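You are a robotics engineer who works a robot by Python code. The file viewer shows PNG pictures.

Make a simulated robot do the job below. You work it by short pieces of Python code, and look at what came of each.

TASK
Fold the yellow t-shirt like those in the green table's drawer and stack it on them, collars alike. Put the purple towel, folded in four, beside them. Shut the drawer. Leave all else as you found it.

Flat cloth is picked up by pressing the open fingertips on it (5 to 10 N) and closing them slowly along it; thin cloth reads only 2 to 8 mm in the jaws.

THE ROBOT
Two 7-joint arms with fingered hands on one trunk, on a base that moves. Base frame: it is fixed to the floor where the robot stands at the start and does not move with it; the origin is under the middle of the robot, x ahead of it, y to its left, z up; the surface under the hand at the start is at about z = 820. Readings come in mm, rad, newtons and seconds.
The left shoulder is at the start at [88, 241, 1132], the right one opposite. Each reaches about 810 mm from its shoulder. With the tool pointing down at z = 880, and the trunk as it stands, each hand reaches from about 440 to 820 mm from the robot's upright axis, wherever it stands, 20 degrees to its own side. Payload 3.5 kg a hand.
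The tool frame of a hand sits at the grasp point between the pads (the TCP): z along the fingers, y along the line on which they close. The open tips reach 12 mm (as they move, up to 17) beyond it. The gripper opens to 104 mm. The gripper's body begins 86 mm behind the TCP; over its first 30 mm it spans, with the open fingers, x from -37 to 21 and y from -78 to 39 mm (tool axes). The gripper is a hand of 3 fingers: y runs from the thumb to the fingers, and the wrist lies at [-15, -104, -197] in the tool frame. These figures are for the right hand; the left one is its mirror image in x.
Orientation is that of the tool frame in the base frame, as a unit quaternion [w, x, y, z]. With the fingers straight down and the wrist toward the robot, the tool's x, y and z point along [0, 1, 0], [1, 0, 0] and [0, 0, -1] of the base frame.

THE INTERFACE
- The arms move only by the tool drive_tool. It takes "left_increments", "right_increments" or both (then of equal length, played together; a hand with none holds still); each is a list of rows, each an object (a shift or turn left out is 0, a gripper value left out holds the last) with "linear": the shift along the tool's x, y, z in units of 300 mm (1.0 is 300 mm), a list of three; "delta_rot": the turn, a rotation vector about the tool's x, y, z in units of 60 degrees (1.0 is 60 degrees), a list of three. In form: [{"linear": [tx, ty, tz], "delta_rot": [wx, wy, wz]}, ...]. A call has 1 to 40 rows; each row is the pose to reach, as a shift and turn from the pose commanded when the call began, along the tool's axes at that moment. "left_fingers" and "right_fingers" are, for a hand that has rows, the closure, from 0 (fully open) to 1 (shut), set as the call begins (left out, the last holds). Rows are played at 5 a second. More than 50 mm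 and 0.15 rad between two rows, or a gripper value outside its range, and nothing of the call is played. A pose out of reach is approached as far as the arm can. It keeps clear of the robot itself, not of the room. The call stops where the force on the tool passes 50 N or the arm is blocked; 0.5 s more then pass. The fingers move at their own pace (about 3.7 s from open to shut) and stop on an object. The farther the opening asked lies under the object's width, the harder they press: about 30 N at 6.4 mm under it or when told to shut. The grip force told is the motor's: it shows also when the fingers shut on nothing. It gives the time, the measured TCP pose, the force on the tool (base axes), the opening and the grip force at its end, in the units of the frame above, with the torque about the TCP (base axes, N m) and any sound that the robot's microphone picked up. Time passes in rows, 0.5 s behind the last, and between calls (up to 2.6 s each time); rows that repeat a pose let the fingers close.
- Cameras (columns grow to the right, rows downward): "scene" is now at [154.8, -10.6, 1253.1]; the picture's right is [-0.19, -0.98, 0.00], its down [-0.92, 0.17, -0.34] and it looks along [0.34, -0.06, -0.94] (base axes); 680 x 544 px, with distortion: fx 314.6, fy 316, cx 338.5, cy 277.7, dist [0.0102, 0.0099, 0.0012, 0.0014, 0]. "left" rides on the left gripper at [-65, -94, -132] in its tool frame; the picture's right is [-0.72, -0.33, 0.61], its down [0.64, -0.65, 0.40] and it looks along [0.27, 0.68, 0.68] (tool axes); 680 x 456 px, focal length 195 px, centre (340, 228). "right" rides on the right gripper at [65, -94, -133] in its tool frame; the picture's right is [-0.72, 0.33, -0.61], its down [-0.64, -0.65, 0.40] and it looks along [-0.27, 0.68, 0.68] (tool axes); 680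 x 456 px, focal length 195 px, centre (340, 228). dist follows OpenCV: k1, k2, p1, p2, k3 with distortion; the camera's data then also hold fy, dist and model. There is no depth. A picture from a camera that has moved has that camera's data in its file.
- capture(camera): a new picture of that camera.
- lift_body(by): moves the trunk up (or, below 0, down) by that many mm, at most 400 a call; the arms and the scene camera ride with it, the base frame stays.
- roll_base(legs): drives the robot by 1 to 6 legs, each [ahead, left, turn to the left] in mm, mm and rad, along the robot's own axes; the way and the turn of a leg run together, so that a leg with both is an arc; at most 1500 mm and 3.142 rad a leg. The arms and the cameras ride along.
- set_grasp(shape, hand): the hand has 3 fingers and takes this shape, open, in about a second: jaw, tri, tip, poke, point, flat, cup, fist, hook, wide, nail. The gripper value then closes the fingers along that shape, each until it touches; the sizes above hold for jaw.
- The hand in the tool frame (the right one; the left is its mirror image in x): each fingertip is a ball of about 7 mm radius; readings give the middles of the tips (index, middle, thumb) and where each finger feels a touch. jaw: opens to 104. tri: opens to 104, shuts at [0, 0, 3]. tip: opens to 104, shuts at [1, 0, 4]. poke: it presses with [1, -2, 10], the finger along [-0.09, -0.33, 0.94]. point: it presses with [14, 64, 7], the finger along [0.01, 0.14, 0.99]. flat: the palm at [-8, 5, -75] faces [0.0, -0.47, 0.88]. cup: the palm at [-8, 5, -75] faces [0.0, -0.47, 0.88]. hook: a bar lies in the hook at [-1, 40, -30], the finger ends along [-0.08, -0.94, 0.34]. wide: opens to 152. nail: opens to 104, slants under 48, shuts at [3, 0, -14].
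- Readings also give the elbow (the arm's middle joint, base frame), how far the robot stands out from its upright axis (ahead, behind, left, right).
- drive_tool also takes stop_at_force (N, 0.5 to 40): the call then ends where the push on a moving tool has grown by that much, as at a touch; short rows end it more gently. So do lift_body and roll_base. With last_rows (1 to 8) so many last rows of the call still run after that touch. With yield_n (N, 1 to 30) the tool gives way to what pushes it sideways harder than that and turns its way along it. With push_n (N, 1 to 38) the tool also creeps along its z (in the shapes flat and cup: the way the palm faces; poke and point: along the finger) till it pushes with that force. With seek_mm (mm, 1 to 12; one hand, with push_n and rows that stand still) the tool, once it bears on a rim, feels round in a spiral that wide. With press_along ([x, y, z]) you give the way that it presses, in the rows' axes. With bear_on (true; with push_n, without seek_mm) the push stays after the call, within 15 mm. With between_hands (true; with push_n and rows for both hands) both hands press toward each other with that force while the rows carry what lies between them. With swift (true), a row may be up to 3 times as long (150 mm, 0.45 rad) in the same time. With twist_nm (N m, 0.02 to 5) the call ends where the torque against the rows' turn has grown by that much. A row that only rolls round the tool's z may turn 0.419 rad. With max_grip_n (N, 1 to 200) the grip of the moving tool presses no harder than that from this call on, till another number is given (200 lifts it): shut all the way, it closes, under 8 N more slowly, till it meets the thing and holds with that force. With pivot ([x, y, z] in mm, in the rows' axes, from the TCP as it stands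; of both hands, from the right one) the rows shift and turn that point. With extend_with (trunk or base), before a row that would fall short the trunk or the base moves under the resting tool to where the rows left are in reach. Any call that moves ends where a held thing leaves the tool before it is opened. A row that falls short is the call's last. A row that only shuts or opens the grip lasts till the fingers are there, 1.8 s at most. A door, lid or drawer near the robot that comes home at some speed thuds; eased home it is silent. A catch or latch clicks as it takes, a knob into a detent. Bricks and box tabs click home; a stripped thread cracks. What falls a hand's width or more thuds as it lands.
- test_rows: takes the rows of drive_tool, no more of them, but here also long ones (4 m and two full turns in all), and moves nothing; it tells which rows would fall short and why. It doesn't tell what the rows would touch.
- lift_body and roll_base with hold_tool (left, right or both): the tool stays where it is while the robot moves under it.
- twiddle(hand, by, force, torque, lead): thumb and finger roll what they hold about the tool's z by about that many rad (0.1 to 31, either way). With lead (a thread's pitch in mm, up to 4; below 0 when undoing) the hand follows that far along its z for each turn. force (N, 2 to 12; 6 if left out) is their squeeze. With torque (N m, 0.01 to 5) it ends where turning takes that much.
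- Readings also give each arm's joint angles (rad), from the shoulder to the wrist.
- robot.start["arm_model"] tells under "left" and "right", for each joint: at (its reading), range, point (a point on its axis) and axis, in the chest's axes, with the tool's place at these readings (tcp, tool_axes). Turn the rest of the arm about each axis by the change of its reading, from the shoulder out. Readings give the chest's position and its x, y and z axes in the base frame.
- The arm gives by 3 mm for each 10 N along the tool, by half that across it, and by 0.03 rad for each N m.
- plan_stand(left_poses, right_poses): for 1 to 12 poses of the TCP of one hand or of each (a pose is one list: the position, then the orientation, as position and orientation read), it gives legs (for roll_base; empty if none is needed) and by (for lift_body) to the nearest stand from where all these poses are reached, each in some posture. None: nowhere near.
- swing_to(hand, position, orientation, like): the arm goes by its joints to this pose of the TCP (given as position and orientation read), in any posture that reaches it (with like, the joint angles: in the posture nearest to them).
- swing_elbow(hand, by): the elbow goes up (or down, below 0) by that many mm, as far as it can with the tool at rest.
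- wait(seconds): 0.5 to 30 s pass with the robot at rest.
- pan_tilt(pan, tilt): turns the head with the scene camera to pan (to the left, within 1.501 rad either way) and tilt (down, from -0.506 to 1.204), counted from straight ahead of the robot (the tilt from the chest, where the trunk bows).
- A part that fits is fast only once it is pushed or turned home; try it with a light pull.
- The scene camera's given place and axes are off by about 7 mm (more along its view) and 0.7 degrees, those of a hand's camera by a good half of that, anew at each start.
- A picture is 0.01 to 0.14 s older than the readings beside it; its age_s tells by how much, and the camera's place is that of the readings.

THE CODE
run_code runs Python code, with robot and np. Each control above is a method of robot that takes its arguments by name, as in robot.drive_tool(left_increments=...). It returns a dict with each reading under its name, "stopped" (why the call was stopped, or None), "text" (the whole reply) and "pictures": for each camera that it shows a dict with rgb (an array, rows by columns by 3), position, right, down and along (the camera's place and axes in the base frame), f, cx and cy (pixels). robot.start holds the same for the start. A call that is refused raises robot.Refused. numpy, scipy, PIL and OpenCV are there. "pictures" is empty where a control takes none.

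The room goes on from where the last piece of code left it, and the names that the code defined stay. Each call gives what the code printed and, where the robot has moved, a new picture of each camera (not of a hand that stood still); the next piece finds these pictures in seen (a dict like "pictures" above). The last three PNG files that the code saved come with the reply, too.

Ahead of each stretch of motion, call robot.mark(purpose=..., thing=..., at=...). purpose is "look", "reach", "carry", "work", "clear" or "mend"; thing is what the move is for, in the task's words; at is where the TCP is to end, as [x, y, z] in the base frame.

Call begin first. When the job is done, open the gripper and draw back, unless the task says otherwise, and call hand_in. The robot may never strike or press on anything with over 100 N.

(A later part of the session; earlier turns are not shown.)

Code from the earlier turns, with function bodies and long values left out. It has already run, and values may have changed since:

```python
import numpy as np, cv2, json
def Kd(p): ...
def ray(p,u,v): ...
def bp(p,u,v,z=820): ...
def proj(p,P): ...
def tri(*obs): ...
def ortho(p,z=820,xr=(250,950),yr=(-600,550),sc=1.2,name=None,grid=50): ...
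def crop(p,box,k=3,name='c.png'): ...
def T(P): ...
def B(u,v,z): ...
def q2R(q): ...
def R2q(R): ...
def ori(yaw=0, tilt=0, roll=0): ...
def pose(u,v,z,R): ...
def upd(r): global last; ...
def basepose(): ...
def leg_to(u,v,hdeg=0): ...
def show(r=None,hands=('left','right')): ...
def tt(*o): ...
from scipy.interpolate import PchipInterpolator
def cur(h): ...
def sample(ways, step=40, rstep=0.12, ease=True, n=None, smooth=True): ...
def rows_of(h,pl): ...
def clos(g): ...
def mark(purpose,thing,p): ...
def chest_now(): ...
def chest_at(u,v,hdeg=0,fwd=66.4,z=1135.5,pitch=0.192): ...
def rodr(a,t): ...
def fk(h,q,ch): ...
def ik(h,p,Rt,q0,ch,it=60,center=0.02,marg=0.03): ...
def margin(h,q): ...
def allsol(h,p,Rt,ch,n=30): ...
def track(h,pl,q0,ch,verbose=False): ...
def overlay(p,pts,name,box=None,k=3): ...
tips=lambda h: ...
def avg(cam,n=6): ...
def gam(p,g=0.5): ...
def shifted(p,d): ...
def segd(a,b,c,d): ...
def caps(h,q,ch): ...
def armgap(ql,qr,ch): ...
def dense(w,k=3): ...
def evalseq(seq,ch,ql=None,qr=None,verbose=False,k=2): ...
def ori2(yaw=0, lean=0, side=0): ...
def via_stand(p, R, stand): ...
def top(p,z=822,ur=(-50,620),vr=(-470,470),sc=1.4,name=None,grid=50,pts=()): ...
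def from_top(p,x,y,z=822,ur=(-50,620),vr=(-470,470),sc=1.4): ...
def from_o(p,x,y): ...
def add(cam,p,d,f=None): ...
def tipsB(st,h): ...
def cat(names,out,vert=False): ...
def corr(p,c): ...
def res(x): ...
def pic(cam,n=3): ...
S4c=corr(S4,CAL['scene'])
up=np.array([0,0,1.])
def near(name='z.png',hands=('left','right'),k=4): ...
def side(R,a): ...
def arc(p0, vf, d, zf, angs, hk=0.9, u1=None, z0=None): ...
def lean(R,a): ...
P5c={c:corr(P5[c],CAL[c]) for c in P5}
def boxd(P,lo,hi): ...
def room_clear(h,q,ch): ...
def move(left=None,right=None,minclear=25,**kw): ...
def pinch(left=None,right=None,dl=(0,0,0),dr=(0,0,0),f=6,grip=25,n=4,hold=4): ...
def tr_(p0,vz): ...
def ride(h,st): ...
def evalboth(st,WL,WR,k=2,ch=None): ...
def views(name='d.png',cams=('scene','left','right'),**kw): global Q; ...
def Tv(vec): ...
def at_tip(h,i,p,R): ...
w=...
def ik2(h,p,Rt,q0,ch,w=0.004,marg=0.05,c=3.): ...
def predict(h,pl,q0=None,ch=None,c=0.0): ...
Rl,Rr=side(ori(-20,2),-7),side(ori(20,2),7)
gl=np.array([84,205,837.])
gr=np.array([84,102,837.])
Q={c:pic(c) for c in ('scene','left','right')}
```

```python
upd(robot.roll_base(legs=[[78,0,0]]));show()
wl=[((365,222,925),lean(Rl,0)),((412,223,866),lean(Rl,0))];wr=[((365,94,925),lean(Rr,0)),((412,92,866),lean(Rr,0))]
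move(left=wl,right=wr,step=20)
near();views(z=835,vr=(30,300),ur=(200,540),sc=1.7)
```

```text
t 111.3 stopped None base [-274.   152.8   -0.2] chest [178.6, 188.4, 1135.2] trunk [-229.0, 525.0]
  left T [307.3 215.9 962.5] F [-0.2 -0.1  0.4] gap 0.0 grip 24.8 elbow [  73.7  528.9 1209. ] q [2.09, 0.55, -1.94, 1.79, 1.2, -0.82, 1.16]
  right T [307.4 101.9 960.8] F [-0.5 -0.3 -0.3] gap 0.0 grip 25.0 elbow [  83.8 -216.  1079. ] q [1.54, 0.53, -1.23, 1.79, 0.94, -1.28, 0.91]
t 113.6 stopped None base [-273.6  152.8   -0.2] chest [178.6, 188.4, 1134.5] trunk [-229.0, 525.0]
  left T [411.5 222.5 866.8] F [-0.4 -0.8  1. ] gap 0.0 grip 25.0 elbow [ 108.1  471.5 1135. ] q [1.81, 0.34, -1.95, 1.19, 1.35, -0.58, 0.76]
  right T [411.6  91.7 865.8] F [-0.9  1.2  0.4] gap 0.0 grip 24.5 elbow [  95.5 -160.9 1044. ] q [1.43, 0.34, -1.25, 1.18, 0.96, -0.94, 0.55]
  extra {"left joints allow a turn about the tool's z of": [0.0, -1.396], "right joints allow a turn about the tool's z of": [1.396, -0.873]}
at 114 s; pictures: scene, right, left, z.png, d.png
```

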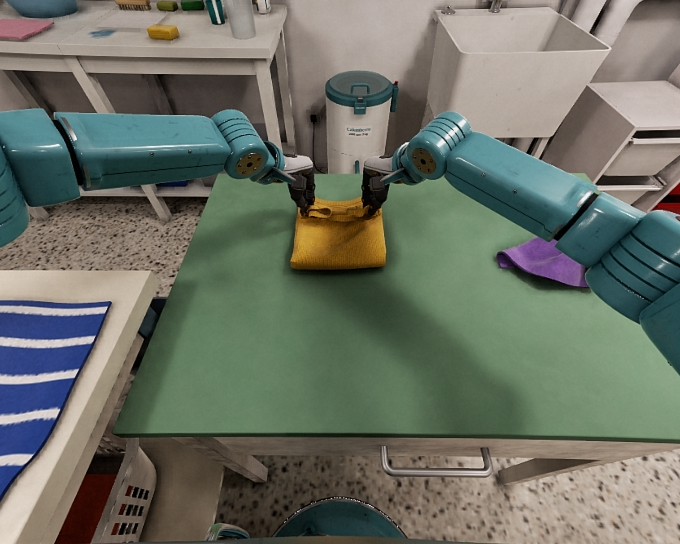

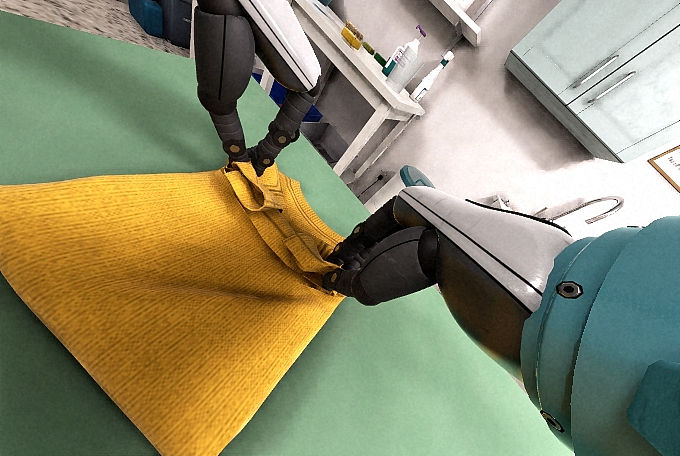

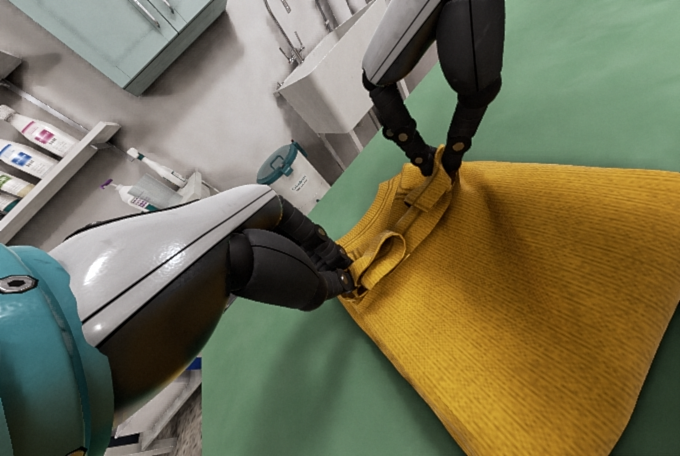

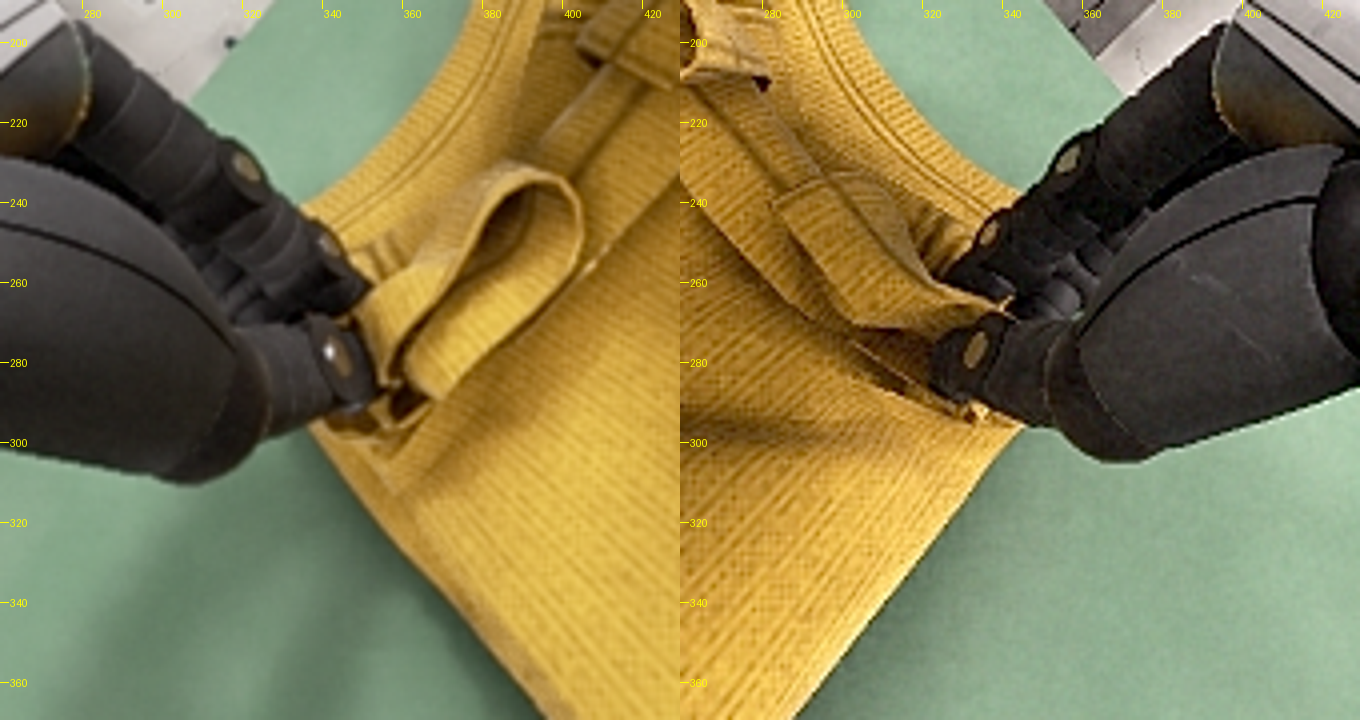

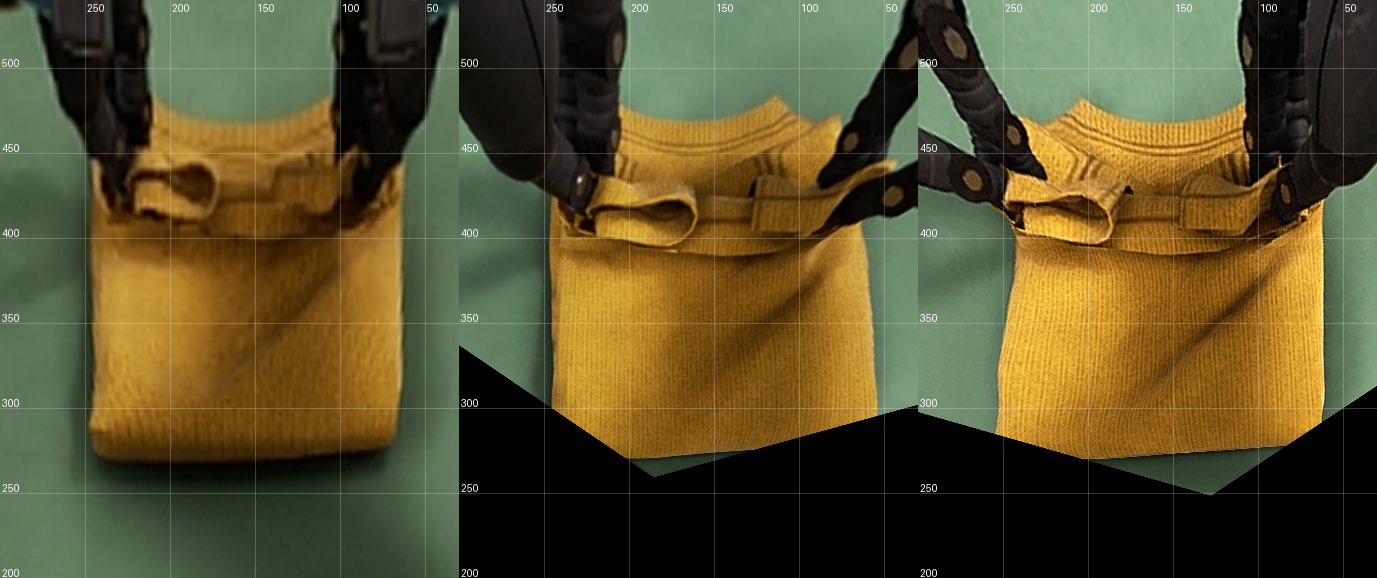

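```python
mark("clear","yellow t-shirt, hem",(470,215,900))
move(left=[((407,223,859),lean(Rl,5))],right=[((407,92,859),lean(Rr,5))],n=3,lf=clos(28),rf=clos(28))
Rl2,Rr2=lean(Rl,14),lean(Rr,14)
TL=[(392,222,854),(420,214,852.5),(456,208,851.5),(462,208,875),(440,225,915)];TR=[(392,94,854),(420,101,852.5),(456,106,851.5),(462,106,875),(440,85,915)]
wl=[(at_tip('left',2,q,Rl2),Rl2) for q in TL];wr=[(at_tip('right',2,q,Rr2),Rr2) for q in TR]
move(left=wl,right=wr,step=14,rstep=0.1)
views(z=838,vr=(30,300),ur=(200,540),sc=1.7);crop(Q['scene'],(270,170,410,285),7,'a.png')
```

```text
t 115.0 stopped None base [-273.6  152.8   -0.2] chest [178.6, 188.4, 1134.6] trunk [-229.0, 525.0]
  left T [407.1 223.2 858.7] F [0.5 0.7 0.6] gap 29.1 grip 0.1 elbow [ 105.   482.1 1131. ] q [1.8, 0.38, -1.98, 1.3, 1.09, -0.54, 1.0]
  right T [407.   92.6 859.4] F [-0.1  0.4  0.4] gap 29.4 grip 0.1 elbow [  89.2 -175.2 1036. ] q [1.4, 0.39, -1.29, 1.29, 0.83, -0.89, 0.67]
  extra {"left joints allow a turn about the tool's z of": [0.175, -1.571], "right joints allow a turn about the tool's z of": [1.571, -1.047]}
t 118.6 stopped None base [-273.6  152.8   -0.2] chest [178.4, 188.5, 1135.3] trunk [-229.0, 525.0]
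  left T [458.4 218.4 924.8] F [-0.4  1.3  0.7] gap 29.1 grip 0.1 elbow [ 108.6  462.  1162. ] q [1.91, 0.31, -2.04, 1.18, 1.08, -0.45, 1.01]
  right T [457.6  93.6 924.7] F [0.2 0.5 0.5] gap 29.4 grip 0.0 elbow [ 100.9 -160.9 1065. ] q [1.51, 0.34, -1.28, 1.18, 0.8, -0.8, 0.62]
  extra {"left joints allow a turn about the tool's z of": [0.0, -1.396], "right joints allow a turn about the tool's z of": [1.396, -0.873]}
at 119 s; pictures: scene, right, left, d.png, a.png
```

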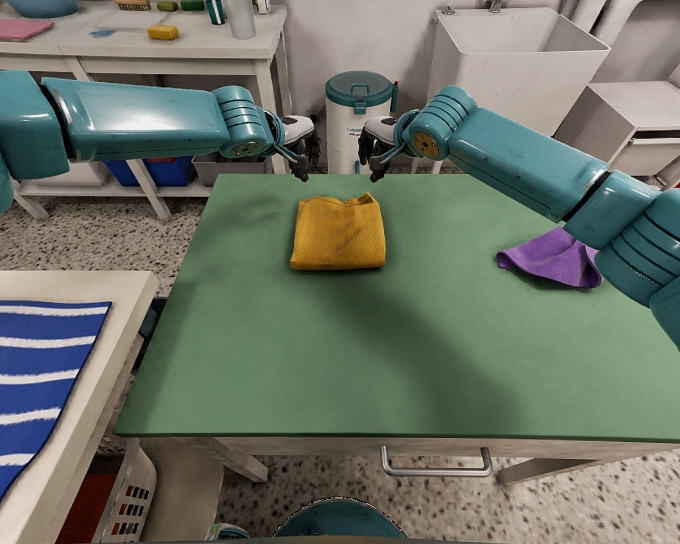

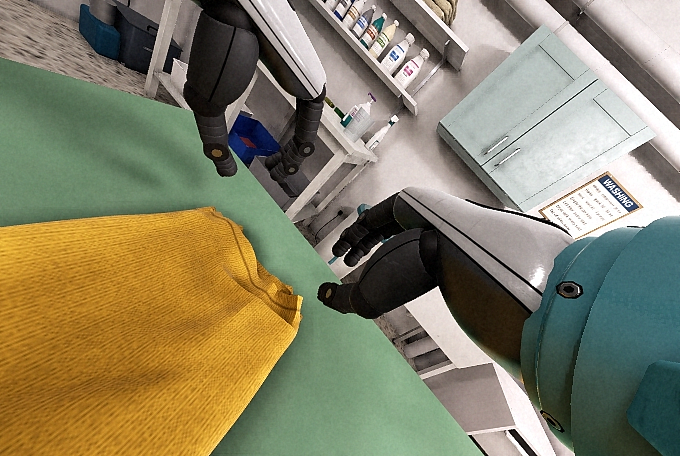

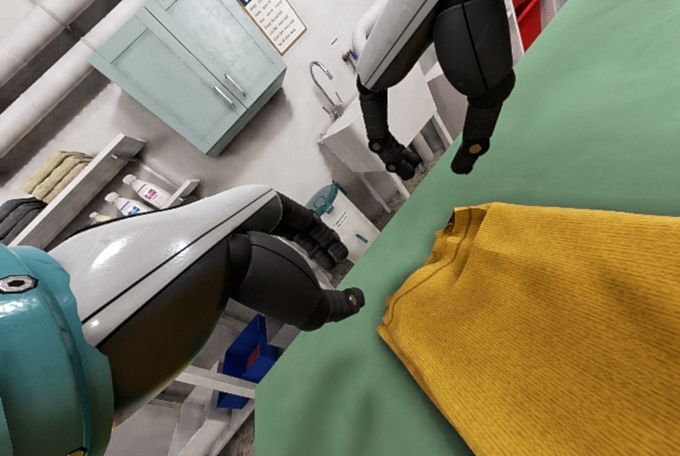

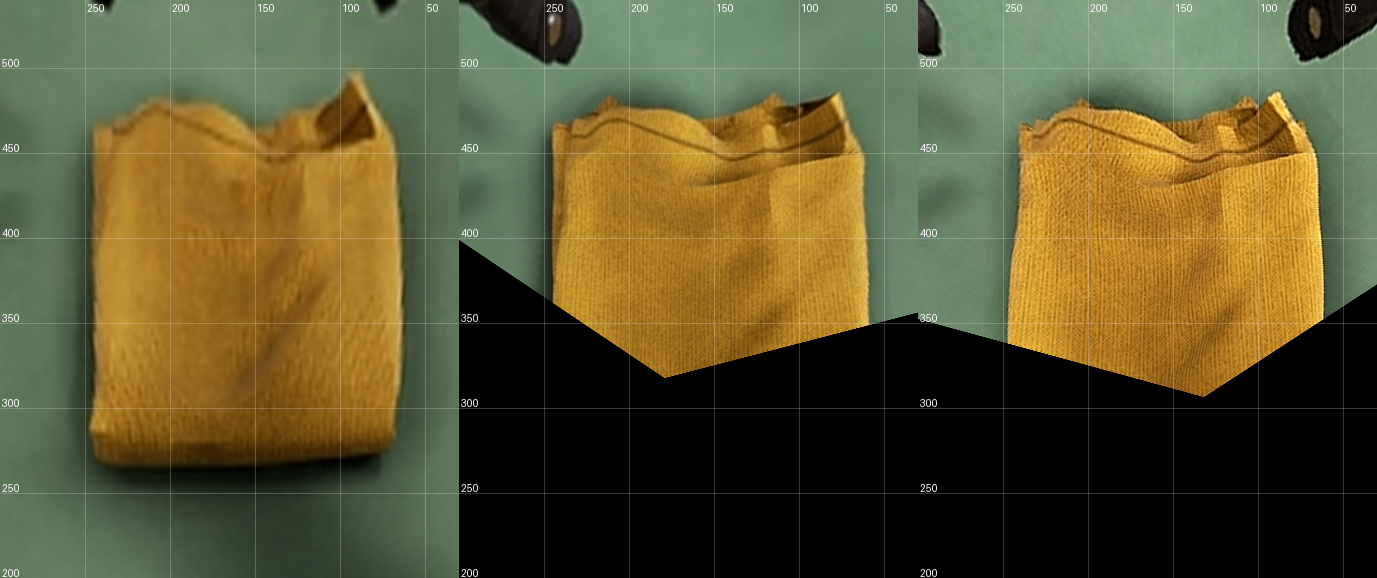

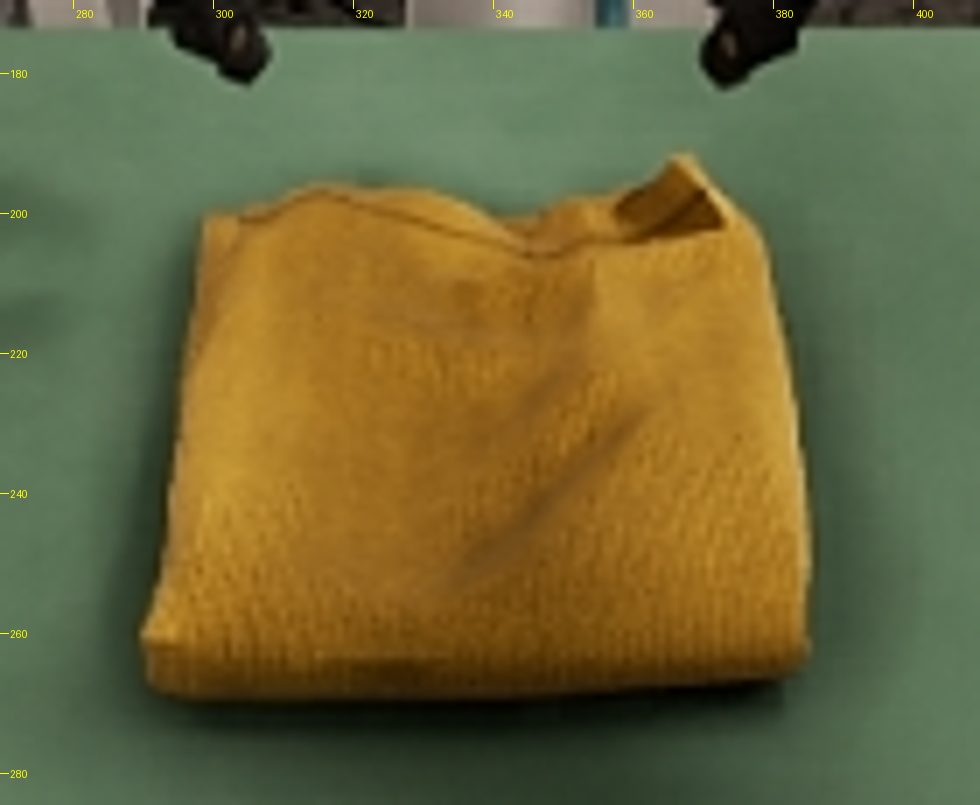

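```python
tt((Q['scene'],367.5,191.5),(Q['left'],455,208),(Q['right'],303,297))
tt((Q['scene'],372.5,202),(Q['left'],489,208),(Q['right'],296,325))
Rp=ori(0,1)
def spin(c0,c1,a0,a1,n,z):
    return [((c0[0]+(c1[0]-c0[0])*t,c0[1]+(c1[1]-c0[1])*t,z),ori(a0+(a1-a0)*t,1)) for t in np.arange(1,n+1)/n]
wr=[((400,140,900),ori(8,4)),((368,156,850),Rp)]+spin((368,156),(170,168),0,180,6,840)+[((75,170,840),ori(180,1))]
wl=[((400,300,950),ori(-30,5)),((300,360,960),ori(-40))]+[(None,None)]*7
move(left=wl,right=wr,test=True,rstep=0.14);
```

```text
[465.2  92.1 860.7] [1.7, 1.4, 1.8]
[441.5  79.6 852.4] [3.6, 2.4, 4.8]
  predict left clear 162 wrist/white err 0 q [1.82, 0.93, -1.57, 1.74, 1.54, -0.97, 0.13] elbow [  16.4  619.5 1143.7]
  predict right clear 113 wrist/green err 0 q [1.59, 0.08, -1.68, 1.48, 2.07, -1.56, -1.77] elbow [ 113.1  -82.7 1077.5]
TEST 34 rows: every row is in reach
left fingertips at the last pose, as now bent (base frame): [[728.0, 174.0, 956.0], [743.0, 182.0, 957.0], [713.0, 215.0, 957.0]]
right fingertips at the last pose, as now bent (base frame): [[422.0, 102.0, 837.0], [428.0, 118.0, 837.0], [464.0, 92.0, 837.0]]
at 119 s; pictures: scene
```

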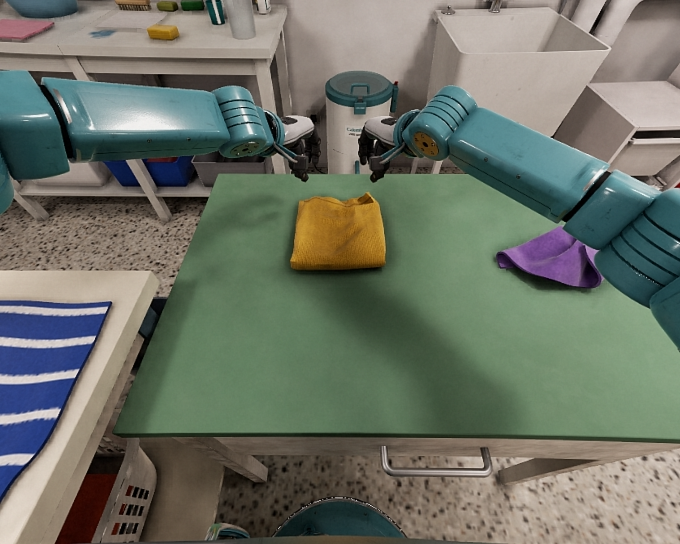

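```python
mark("reach","folded yellow t-shirt",(368,156,842))
move(left=[((400,300,950),ori(-30,5)),((300,360,960),ori(-40))],right=[((395,140,905),ori(8,4)),((368,156,850),Rp)],rf=clos(90),step=22)
move(right=[(None,None)],n=1,hold=9,push_n=4)
p,_=cur('right')
mark("work","folded yellow t-shirt, half a turn",(75,170,p[2]))
move(right=spin((368,156),(302,160),0,60,2,p[2]),rstep=0.11,push_n=4)
views(z=838,vr=(0,330),ur=(120,540),sc=1.4)
```

```text
t 121.5 stopped None base [-273.6  152.8   -0.2] chest [178.4, 188.5, 1135.2] trunk [-229.0, 525.0]
  left T [299.6 359.5 959.9] F [ 0.4  0.3 -0.7] gap 29.1 grip 0.1 elbow [  13.3  611.5 1202. ] q [2.16, 0.88, -2.04, 1.74, 1.72, -0.74, 0.12]
  right T [367.2 155.6 849.9] F [-0.3 -0.1  0.6] gap 90.5 grip 0.0 elbow [ 105.2  -92.7 1043. ] q [1.45, 0.11, -1.37, 1.23, 0.63, -1.31, 1.14]
  extra {"left joints allow a turn about the tool's z of": [1.745, -3.142], "right joints allow a turn about the tool's z of": [0.873, -1.396]}
t 123.7 stopped None base [-273.6  152.8   -0.2] chest [178.3, 188.5, 1135.2] trunk [-229.0, 525.0]
  right T [367.5 155.7 839.4] F [-0.6  0.1  2. ] gap 89.9 grip 0.1 elbow [ 103.5  -91.2 1038. ] q [1.43, 0.11, -1.38, 1.22, 0.61, -1.29, 1.14]
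  extra {'left_mean force': [0.45, 0.0, -0.42], 'right_mean force': [-0.17, 0.31, 0.89], "right joints allow a turn about the tool's z of": [0.873, -1.396]}
t 126.6 stopped None base [-273.6  152.8   -0.2] chest [178.3, 188.5, 1135.2] trunk [-229.0, 525.0]
  right T [302.5 159.9 838.2] F [ 0.9 -0.3  4.3] gap 89.6 grip 0.1 elbow [  91.5 -164.6 1034. ] q [1.4, 0.35, -1.35, 1.41, 1.24, -0.94, -0.04]
  extra {"right joints allow a turn about the tool's z of": [2.443, -1.047]}
at 127 s; pictures: scene, right, left, d.png
```

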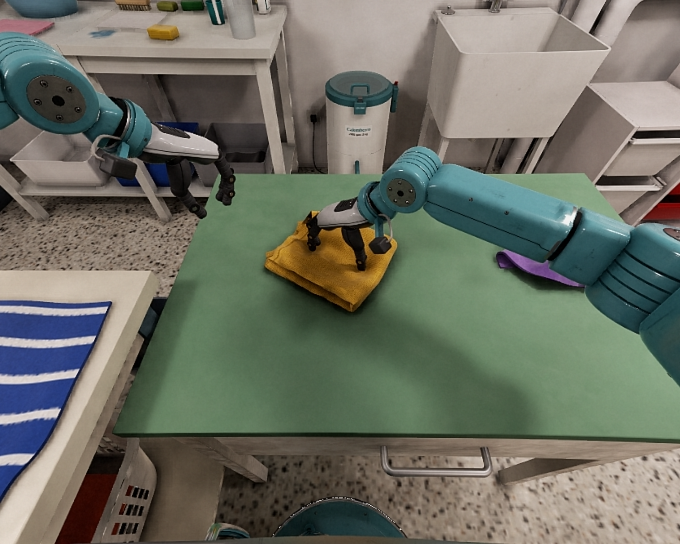

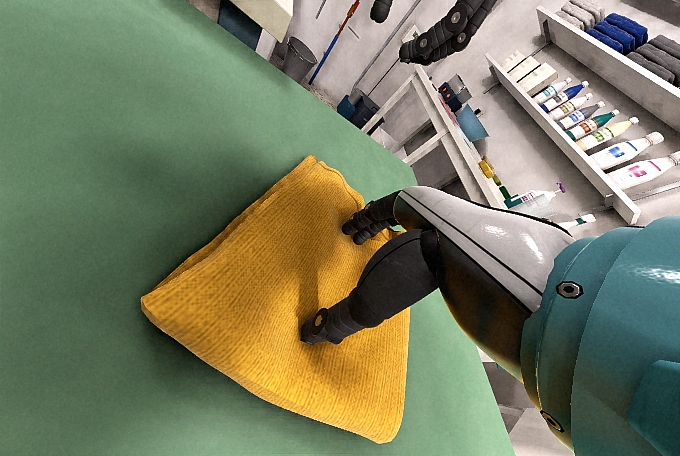

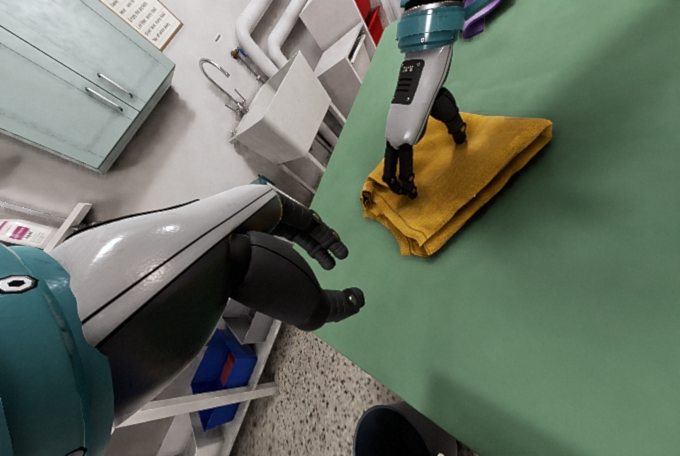

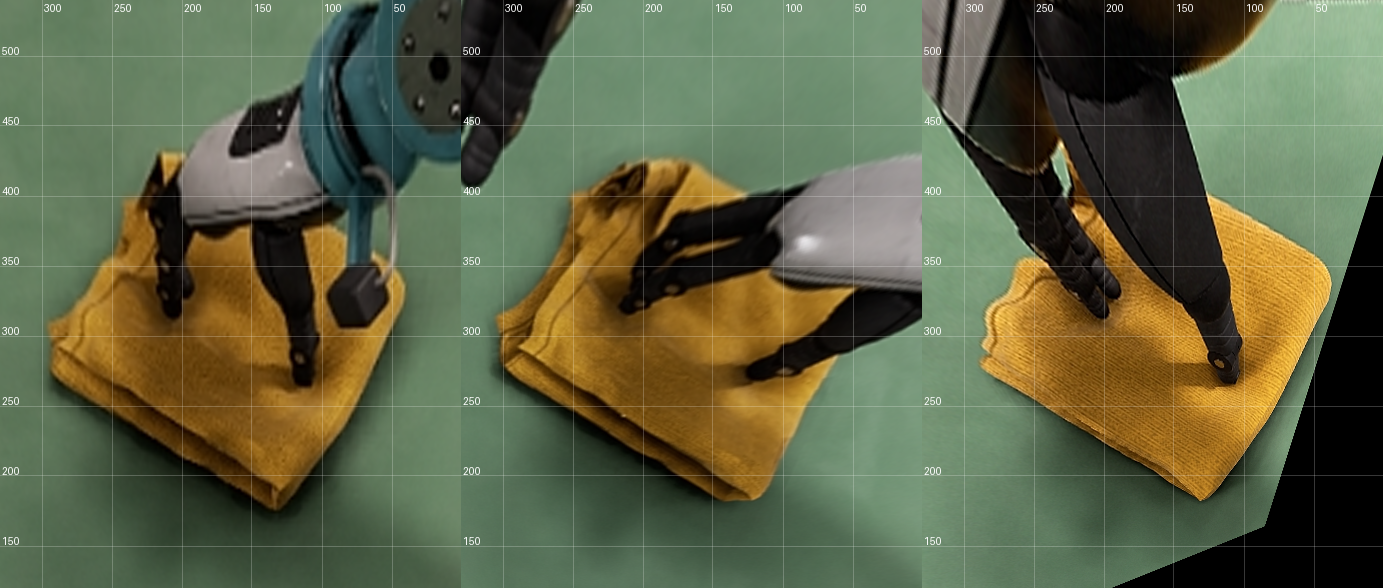

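```python
p,_=cur('right')
move(right=spin(p[:2],(128,168),60,180,4,p[2]),rstep=0.12,push_n=4)
views(z=838,vr=(0,330),ur=(-40,300),sc=1.4)
```

```text
t 130.9 stopped None base [-273.6  152.8   -0.2] chest [178.4, 188.5, 1135.2] trunk [-229.0, 525.0]
  right T [127.5 167.6 838.5] F [0.7 0.8 3.4] gap 82.8 grip 0.3 elbow [  99.4  -61.6 1030. ] q [1.4, 0.01, -1.36, 1.21, 1.8, -1.87, -1.87]
  extra {"right joints allow a turn about the tool's z of": [3.142, -1.396]}
at 131 s; pictures: scene, right, d.png
```

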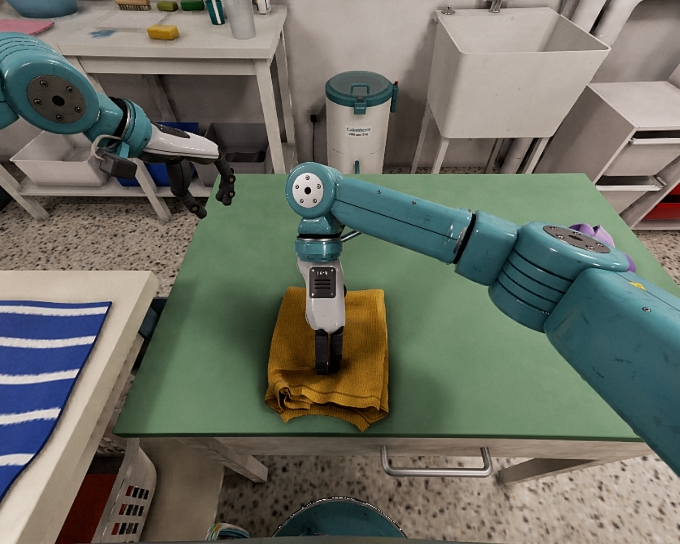

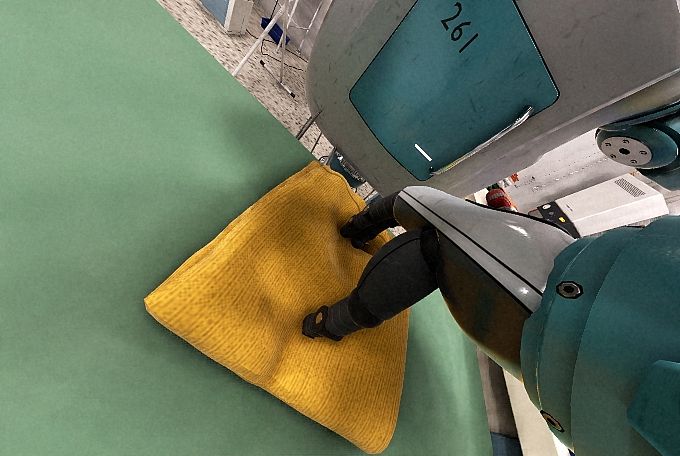

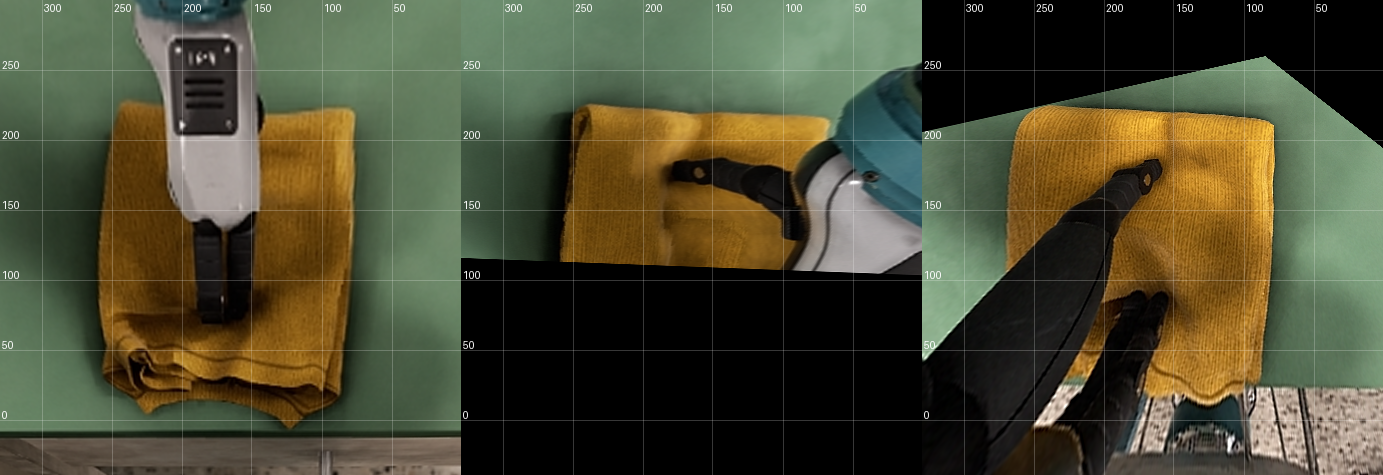

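```python
crop(gam(Q['scene'],.7),(255,370,400,440),8,'a.png')
p,_=cur('right')
mark("clear","folded yellow t-shirt",(128,168,900))
move(right=[((128,168,880),None),((170,90,950),ori(110)),((220,-90,980),ori(35))],left=[(None,None),((280,350,970),None),((230,330,980),ori(-35))],rf=clos(45),lf=clos(45),rstep=0.14)
mark("reach","purple towel",(300,-200,900))
upd(robot.roll_base(legs=[leg_to(-300,-170,0)]));show()
views(z=822,vr=(-470,0),ur=(150,480),sc=1.0)
crop(Q['scene'],(300,180,480,320),7,'b.png')
```

```text
t 132.2 stopped stopped in row 3 (right hand): the held thing left the tool; the commanded pose is now the measured one base [-273.6  152.8   -0.2] chest [178.3, 188.6, 1135.7] trunk [-230.0, 524.0]
  left T [299.7 359.3 960.1] F [0.2 0.1 0.4] gap 44.6 grip 0.1 elbow [  13.3  611.5 1202. ] q [2.16, 0.88, -2.04, 1.74, 1.72, -0.74, 0.12]
  right T [130.5 165.6 896.7] F [-0.4  0.1  0.1] gap 43.4 grip 0.1 elbow [ 112.1  -85.6 1074. ] q [1.56, 0.09, -1.4, 1.31, 2.0, -1.77, -1.68]
  extra {"left joints allow a turn about the tool's z of": [1.745, -3.142], "right joints allow a turn about the tool's z of": [4.189, -1.571], 'stopped in row 3 (right hand)': 'the held thing left the tool; the commanded pose is now the measured one'}
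t 134.2 stopped None base [-299.9 -172.4    0.4] chest [36.2, -105.2, 1135.7] trunk [-230.0, 524.0]
  left T [274.5  34.9 960.4] F [-0.1 -0.   0. ] gap 44.6 grip 0.2 elbow [ -12.1  287.8 1202. ] q [2.16, 0.88, -2.04, 1.74, 1.72, -0.74, 0.12]
  right T [ 105.6 -158.9  896.7] F [-0.3 -0.   0.1] gap 45.0 grip 0.0 elbow [  87.6 -409.  1074. ] q [1.56, 0.09, -1.4, 1.31, 2.0, -1.77, -1.68]
at 134 s; pictures: scene, right, left, a.png, d.png, b.png
```

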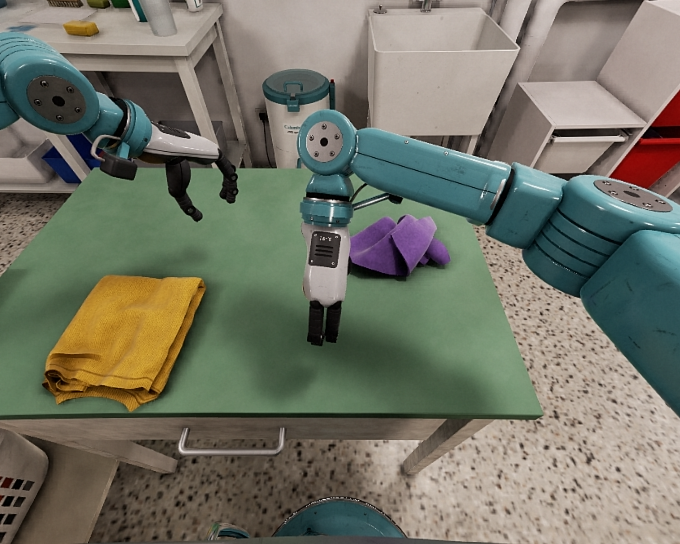

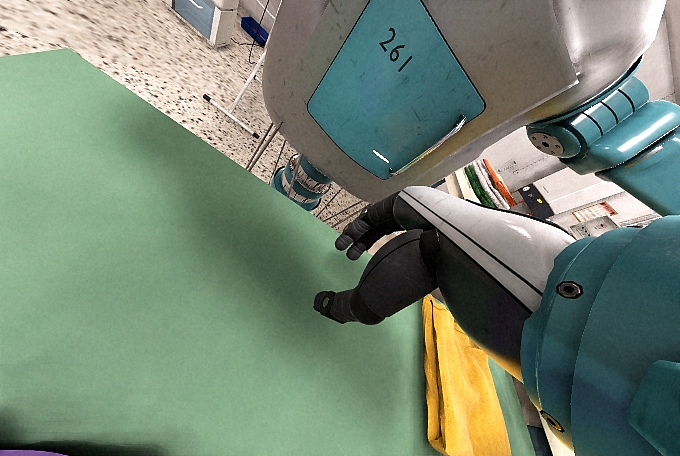

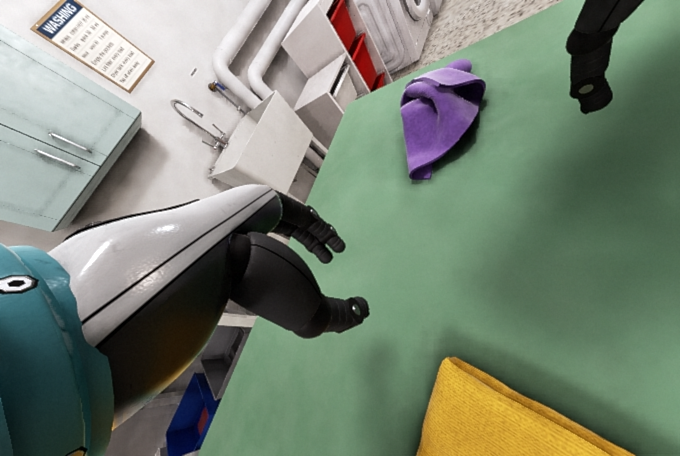

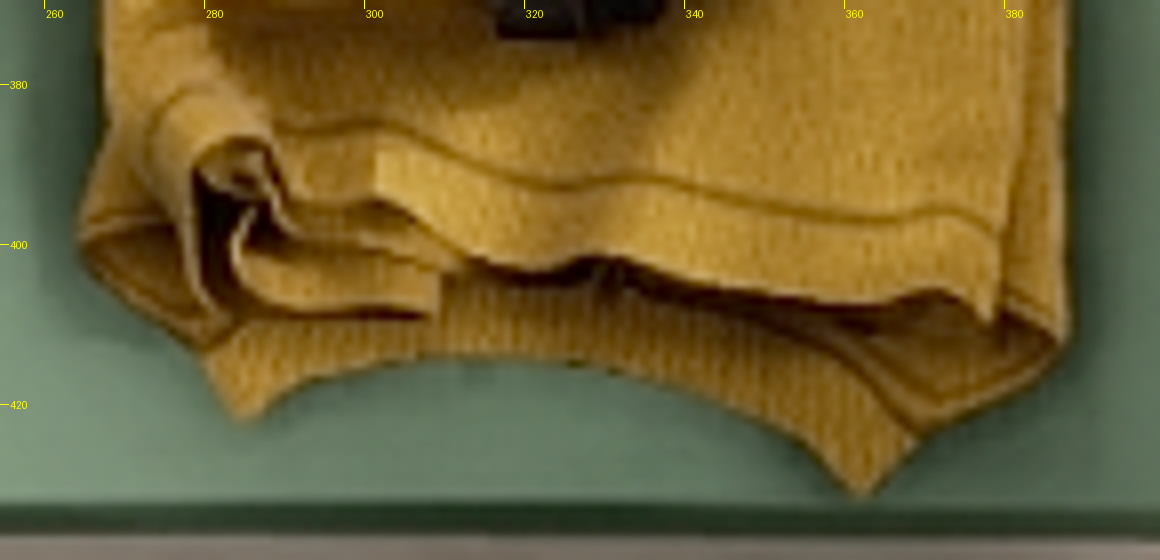

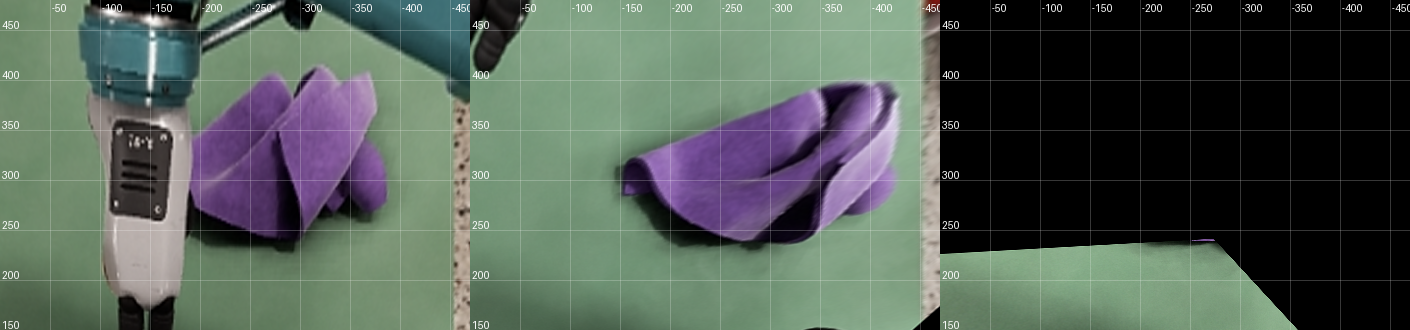

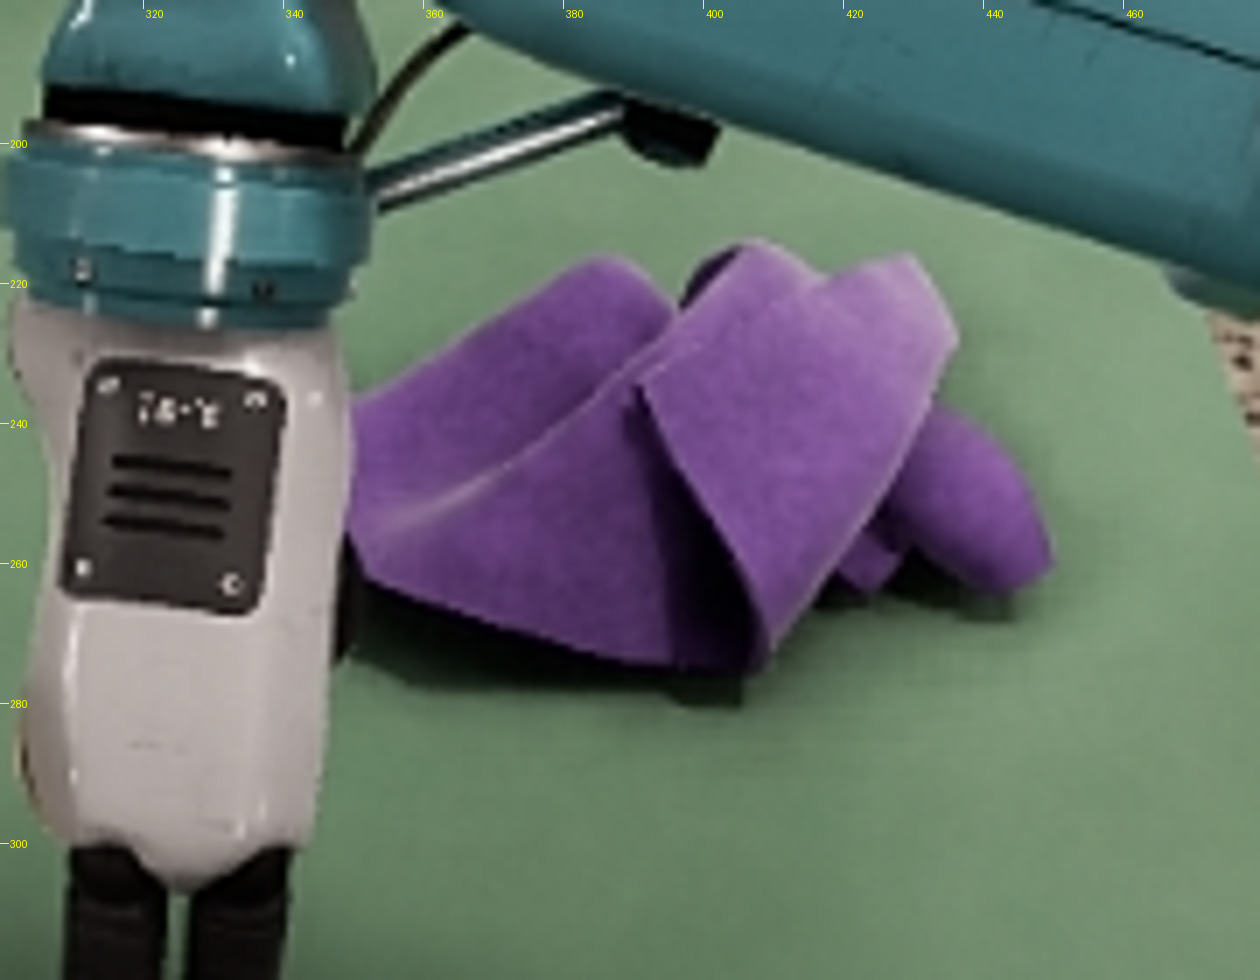

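```python
QT=dict(Q)
crop(gam(QT['left'],.7),(385,45,500,195),6,'a.png');crop(gam(P5c['scene'],.7),(465,185,620,275),5,'b.png');cat(['a.png','b.png'],'c.png')
tt((QT['scene'],391,235),(S4c,407,145),(P5c['scene'],559.5,219))
tt((QT['scene'],423,264),(S4c,429,170.5))
tt((QT['scene'],450,260),(S4c,448,165),(P5c['scene'],608,241))
```

```text
[ 272.3 -260.4  895.7] [0.8, 0.9, 0.1]
[ 263.8 -329.7  828. ] [0.1, 0.1]
[ 263.3 -376.7  842.5] [1.5, 1.5, 1.1]
at 134 s; pictures: c.png
```

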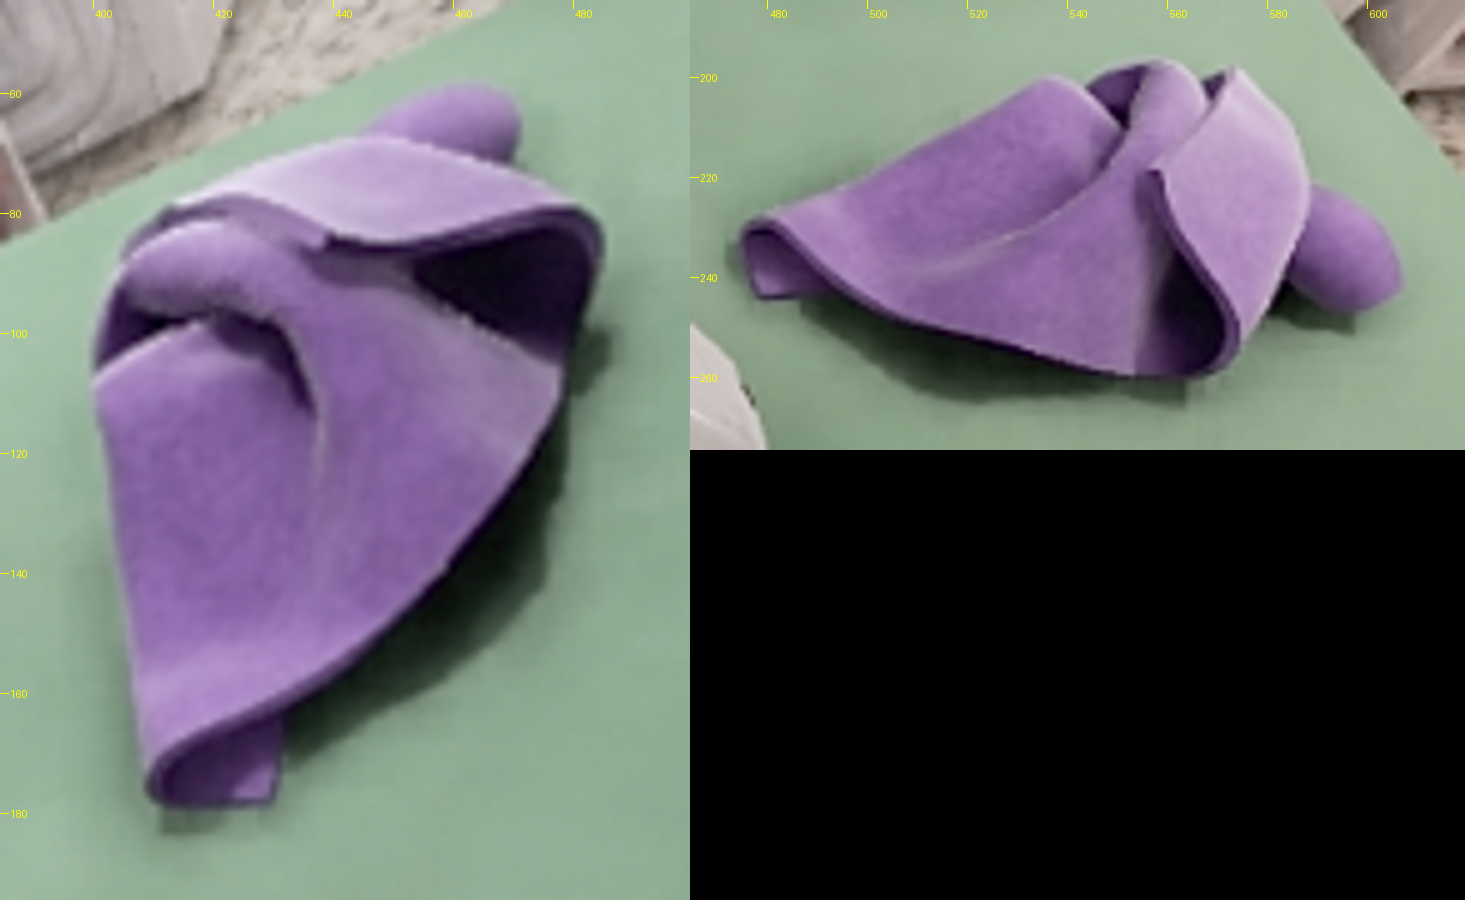

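```python
def interp_curve(c,n=400):
    c=np.array(c,float);d=np.r_[0,np.cumsum(np.linalg.norm(np.diff(c,axis=0),axis=1))];return PchipInterpolator(d,c,axis=0)(np.linspace(0,d[-1],n))
cs=[(559,219.4),(560,228),(566,237),(572,246),(573.4,254),(568,259.4),(555,259.6),(537,256.6),(507,248),(493,240),(483,230.6),(476.6,232),(478.4,244)]
cl=interp_curve([(439.2,84.5),(451.2,86.2),(462.8,83.2),(476.2,79.5),(483.7,83.7),(482.8,91.2),(478.3,106.2),(472.8,119.5),(457.8,139.5),(437.8,157),(416.2,167),(409.8,174.5),(413.7,177.8),(429.8,177.3)])
cq=interp_curve([(391,235),(395,243),(401,253),(407,263),(408.5,272),(405,275.5),(394,274.5),(380,272),(352,263)])
for uv in cs:
    o,r_=ray(P5c['scene'],*uv);zs=np.arange(818,915,0.5);X=o+r_*((zs-o[2])/r_[2])[:,None]
    d1=np.linalg.norm(proj(QT['left'],X)[:,None]-cl[None],axis=2).min(1);d2=np.linalg.norm(proj(QT['scene'],X)[:,None]-cq[None],axis=2).min(1)
    d=d1+np.minimum(d2,3);i=d.argmin();print(uv,T(X[i]),round(d1[i],1),round(d2[i],1))
print('flap far corner');tt((P5c['scene'],573,198),(QT['scene'],429,216),(S4c,428,139.5))
print('ridge');tt((P5c['scene'],558,196.5),(QT['scene'],407,214),(S4c,418,136.5))
```

```text
(559, 219.4) [ 276.8 -264.9  890. ] 0.1 1.1
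(560, 228) [ 266.8 -268.4  879. ] 0.5 1.2
(566, 237) [ 256.1 -281.   867. ] 1.0 0.1
(572, 246) [ 243.1 -291.   857.5] 2.0 0.2
(573.4, 254) [ 233.  -294.7  847.5] 0.1 0.1
(568, 259.4) [ 237.1 -299.4  827. ] 0.0 1.8
(555, 259.6) [ 239.7 -278.3  824.5] 0.2 0.1
(537, 256.6) [ 239.4 -239.2  836. ] 0.2 0.1
(507, 248) [ 263.8 -194.6  834. ] 0.1 1.3
(493, 240) [ 280.3 -172.   839. ] 1.1 15.2
(483, 230.6) [ 313.3 -167.   830. ] 0.1 23.5
(476.6, 232) [ 315.8 -157.4  824. ] 0.2 25.9
(478.4, 244) [ 283.5 -150.4  825.5] 0.8 23.6
flap far corner
[ 353.7 -340.5  869.4] [1.7, 6.6, 5.7]
ridge
[ 346.1 -301.5  881.1] [1.6, 0.9, 2.4]
at 134 s; pictures: none, as the robot has not moved
```

```python
RB=ori(-100,45);zB=Tv(RB.as_matrix()[:,2]);PB=np.array([271,-279,877.])
mark("reach","purple towel, top corner",PB)
wl=[((290,-60,965),ori(-70,20)),(PB-85*zB,RB)];wr=[((115,-270,940),ori(95)),((120,-380,940),ori(20))]
move(left=wl,right=wr,lf=clos(34),rf=clos(45),rstep=0.14)
Q={c:pic(c) for c in ('scene','left','right')}
```

```text
t 138.7 stopped None base [-300.  -172.3    0.4] chest [36.8, -103.6, 1135.2] trunk [-230.0, 524.0]
  left T [ 281.5 -218.4  936.8] F [0.1 2.  2.2] gap 33.8 grip 0.0 elbow [  74.5   91.9 1033. ] q [1.39, 0.16, -1.13, 0.7, 2.49, -1.27, -1.58]
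  right T [ 119.6 -378.9  940.5] F [-0.3  0.7  0.6] gap 45.3 grip 0.1 elbow [ -83.1 -685.6 1112. ] q [1.55, 1.23, -1.31, 2.5, 1.05, -1.28, 0.98]
  extra {"left joints allow a turn about the tool's z of": [0.175, -1.745], "right joints allow a turn about the tool's z of": [0.0, -4.014]}
at 139 s; pictures: scene, right, left
```

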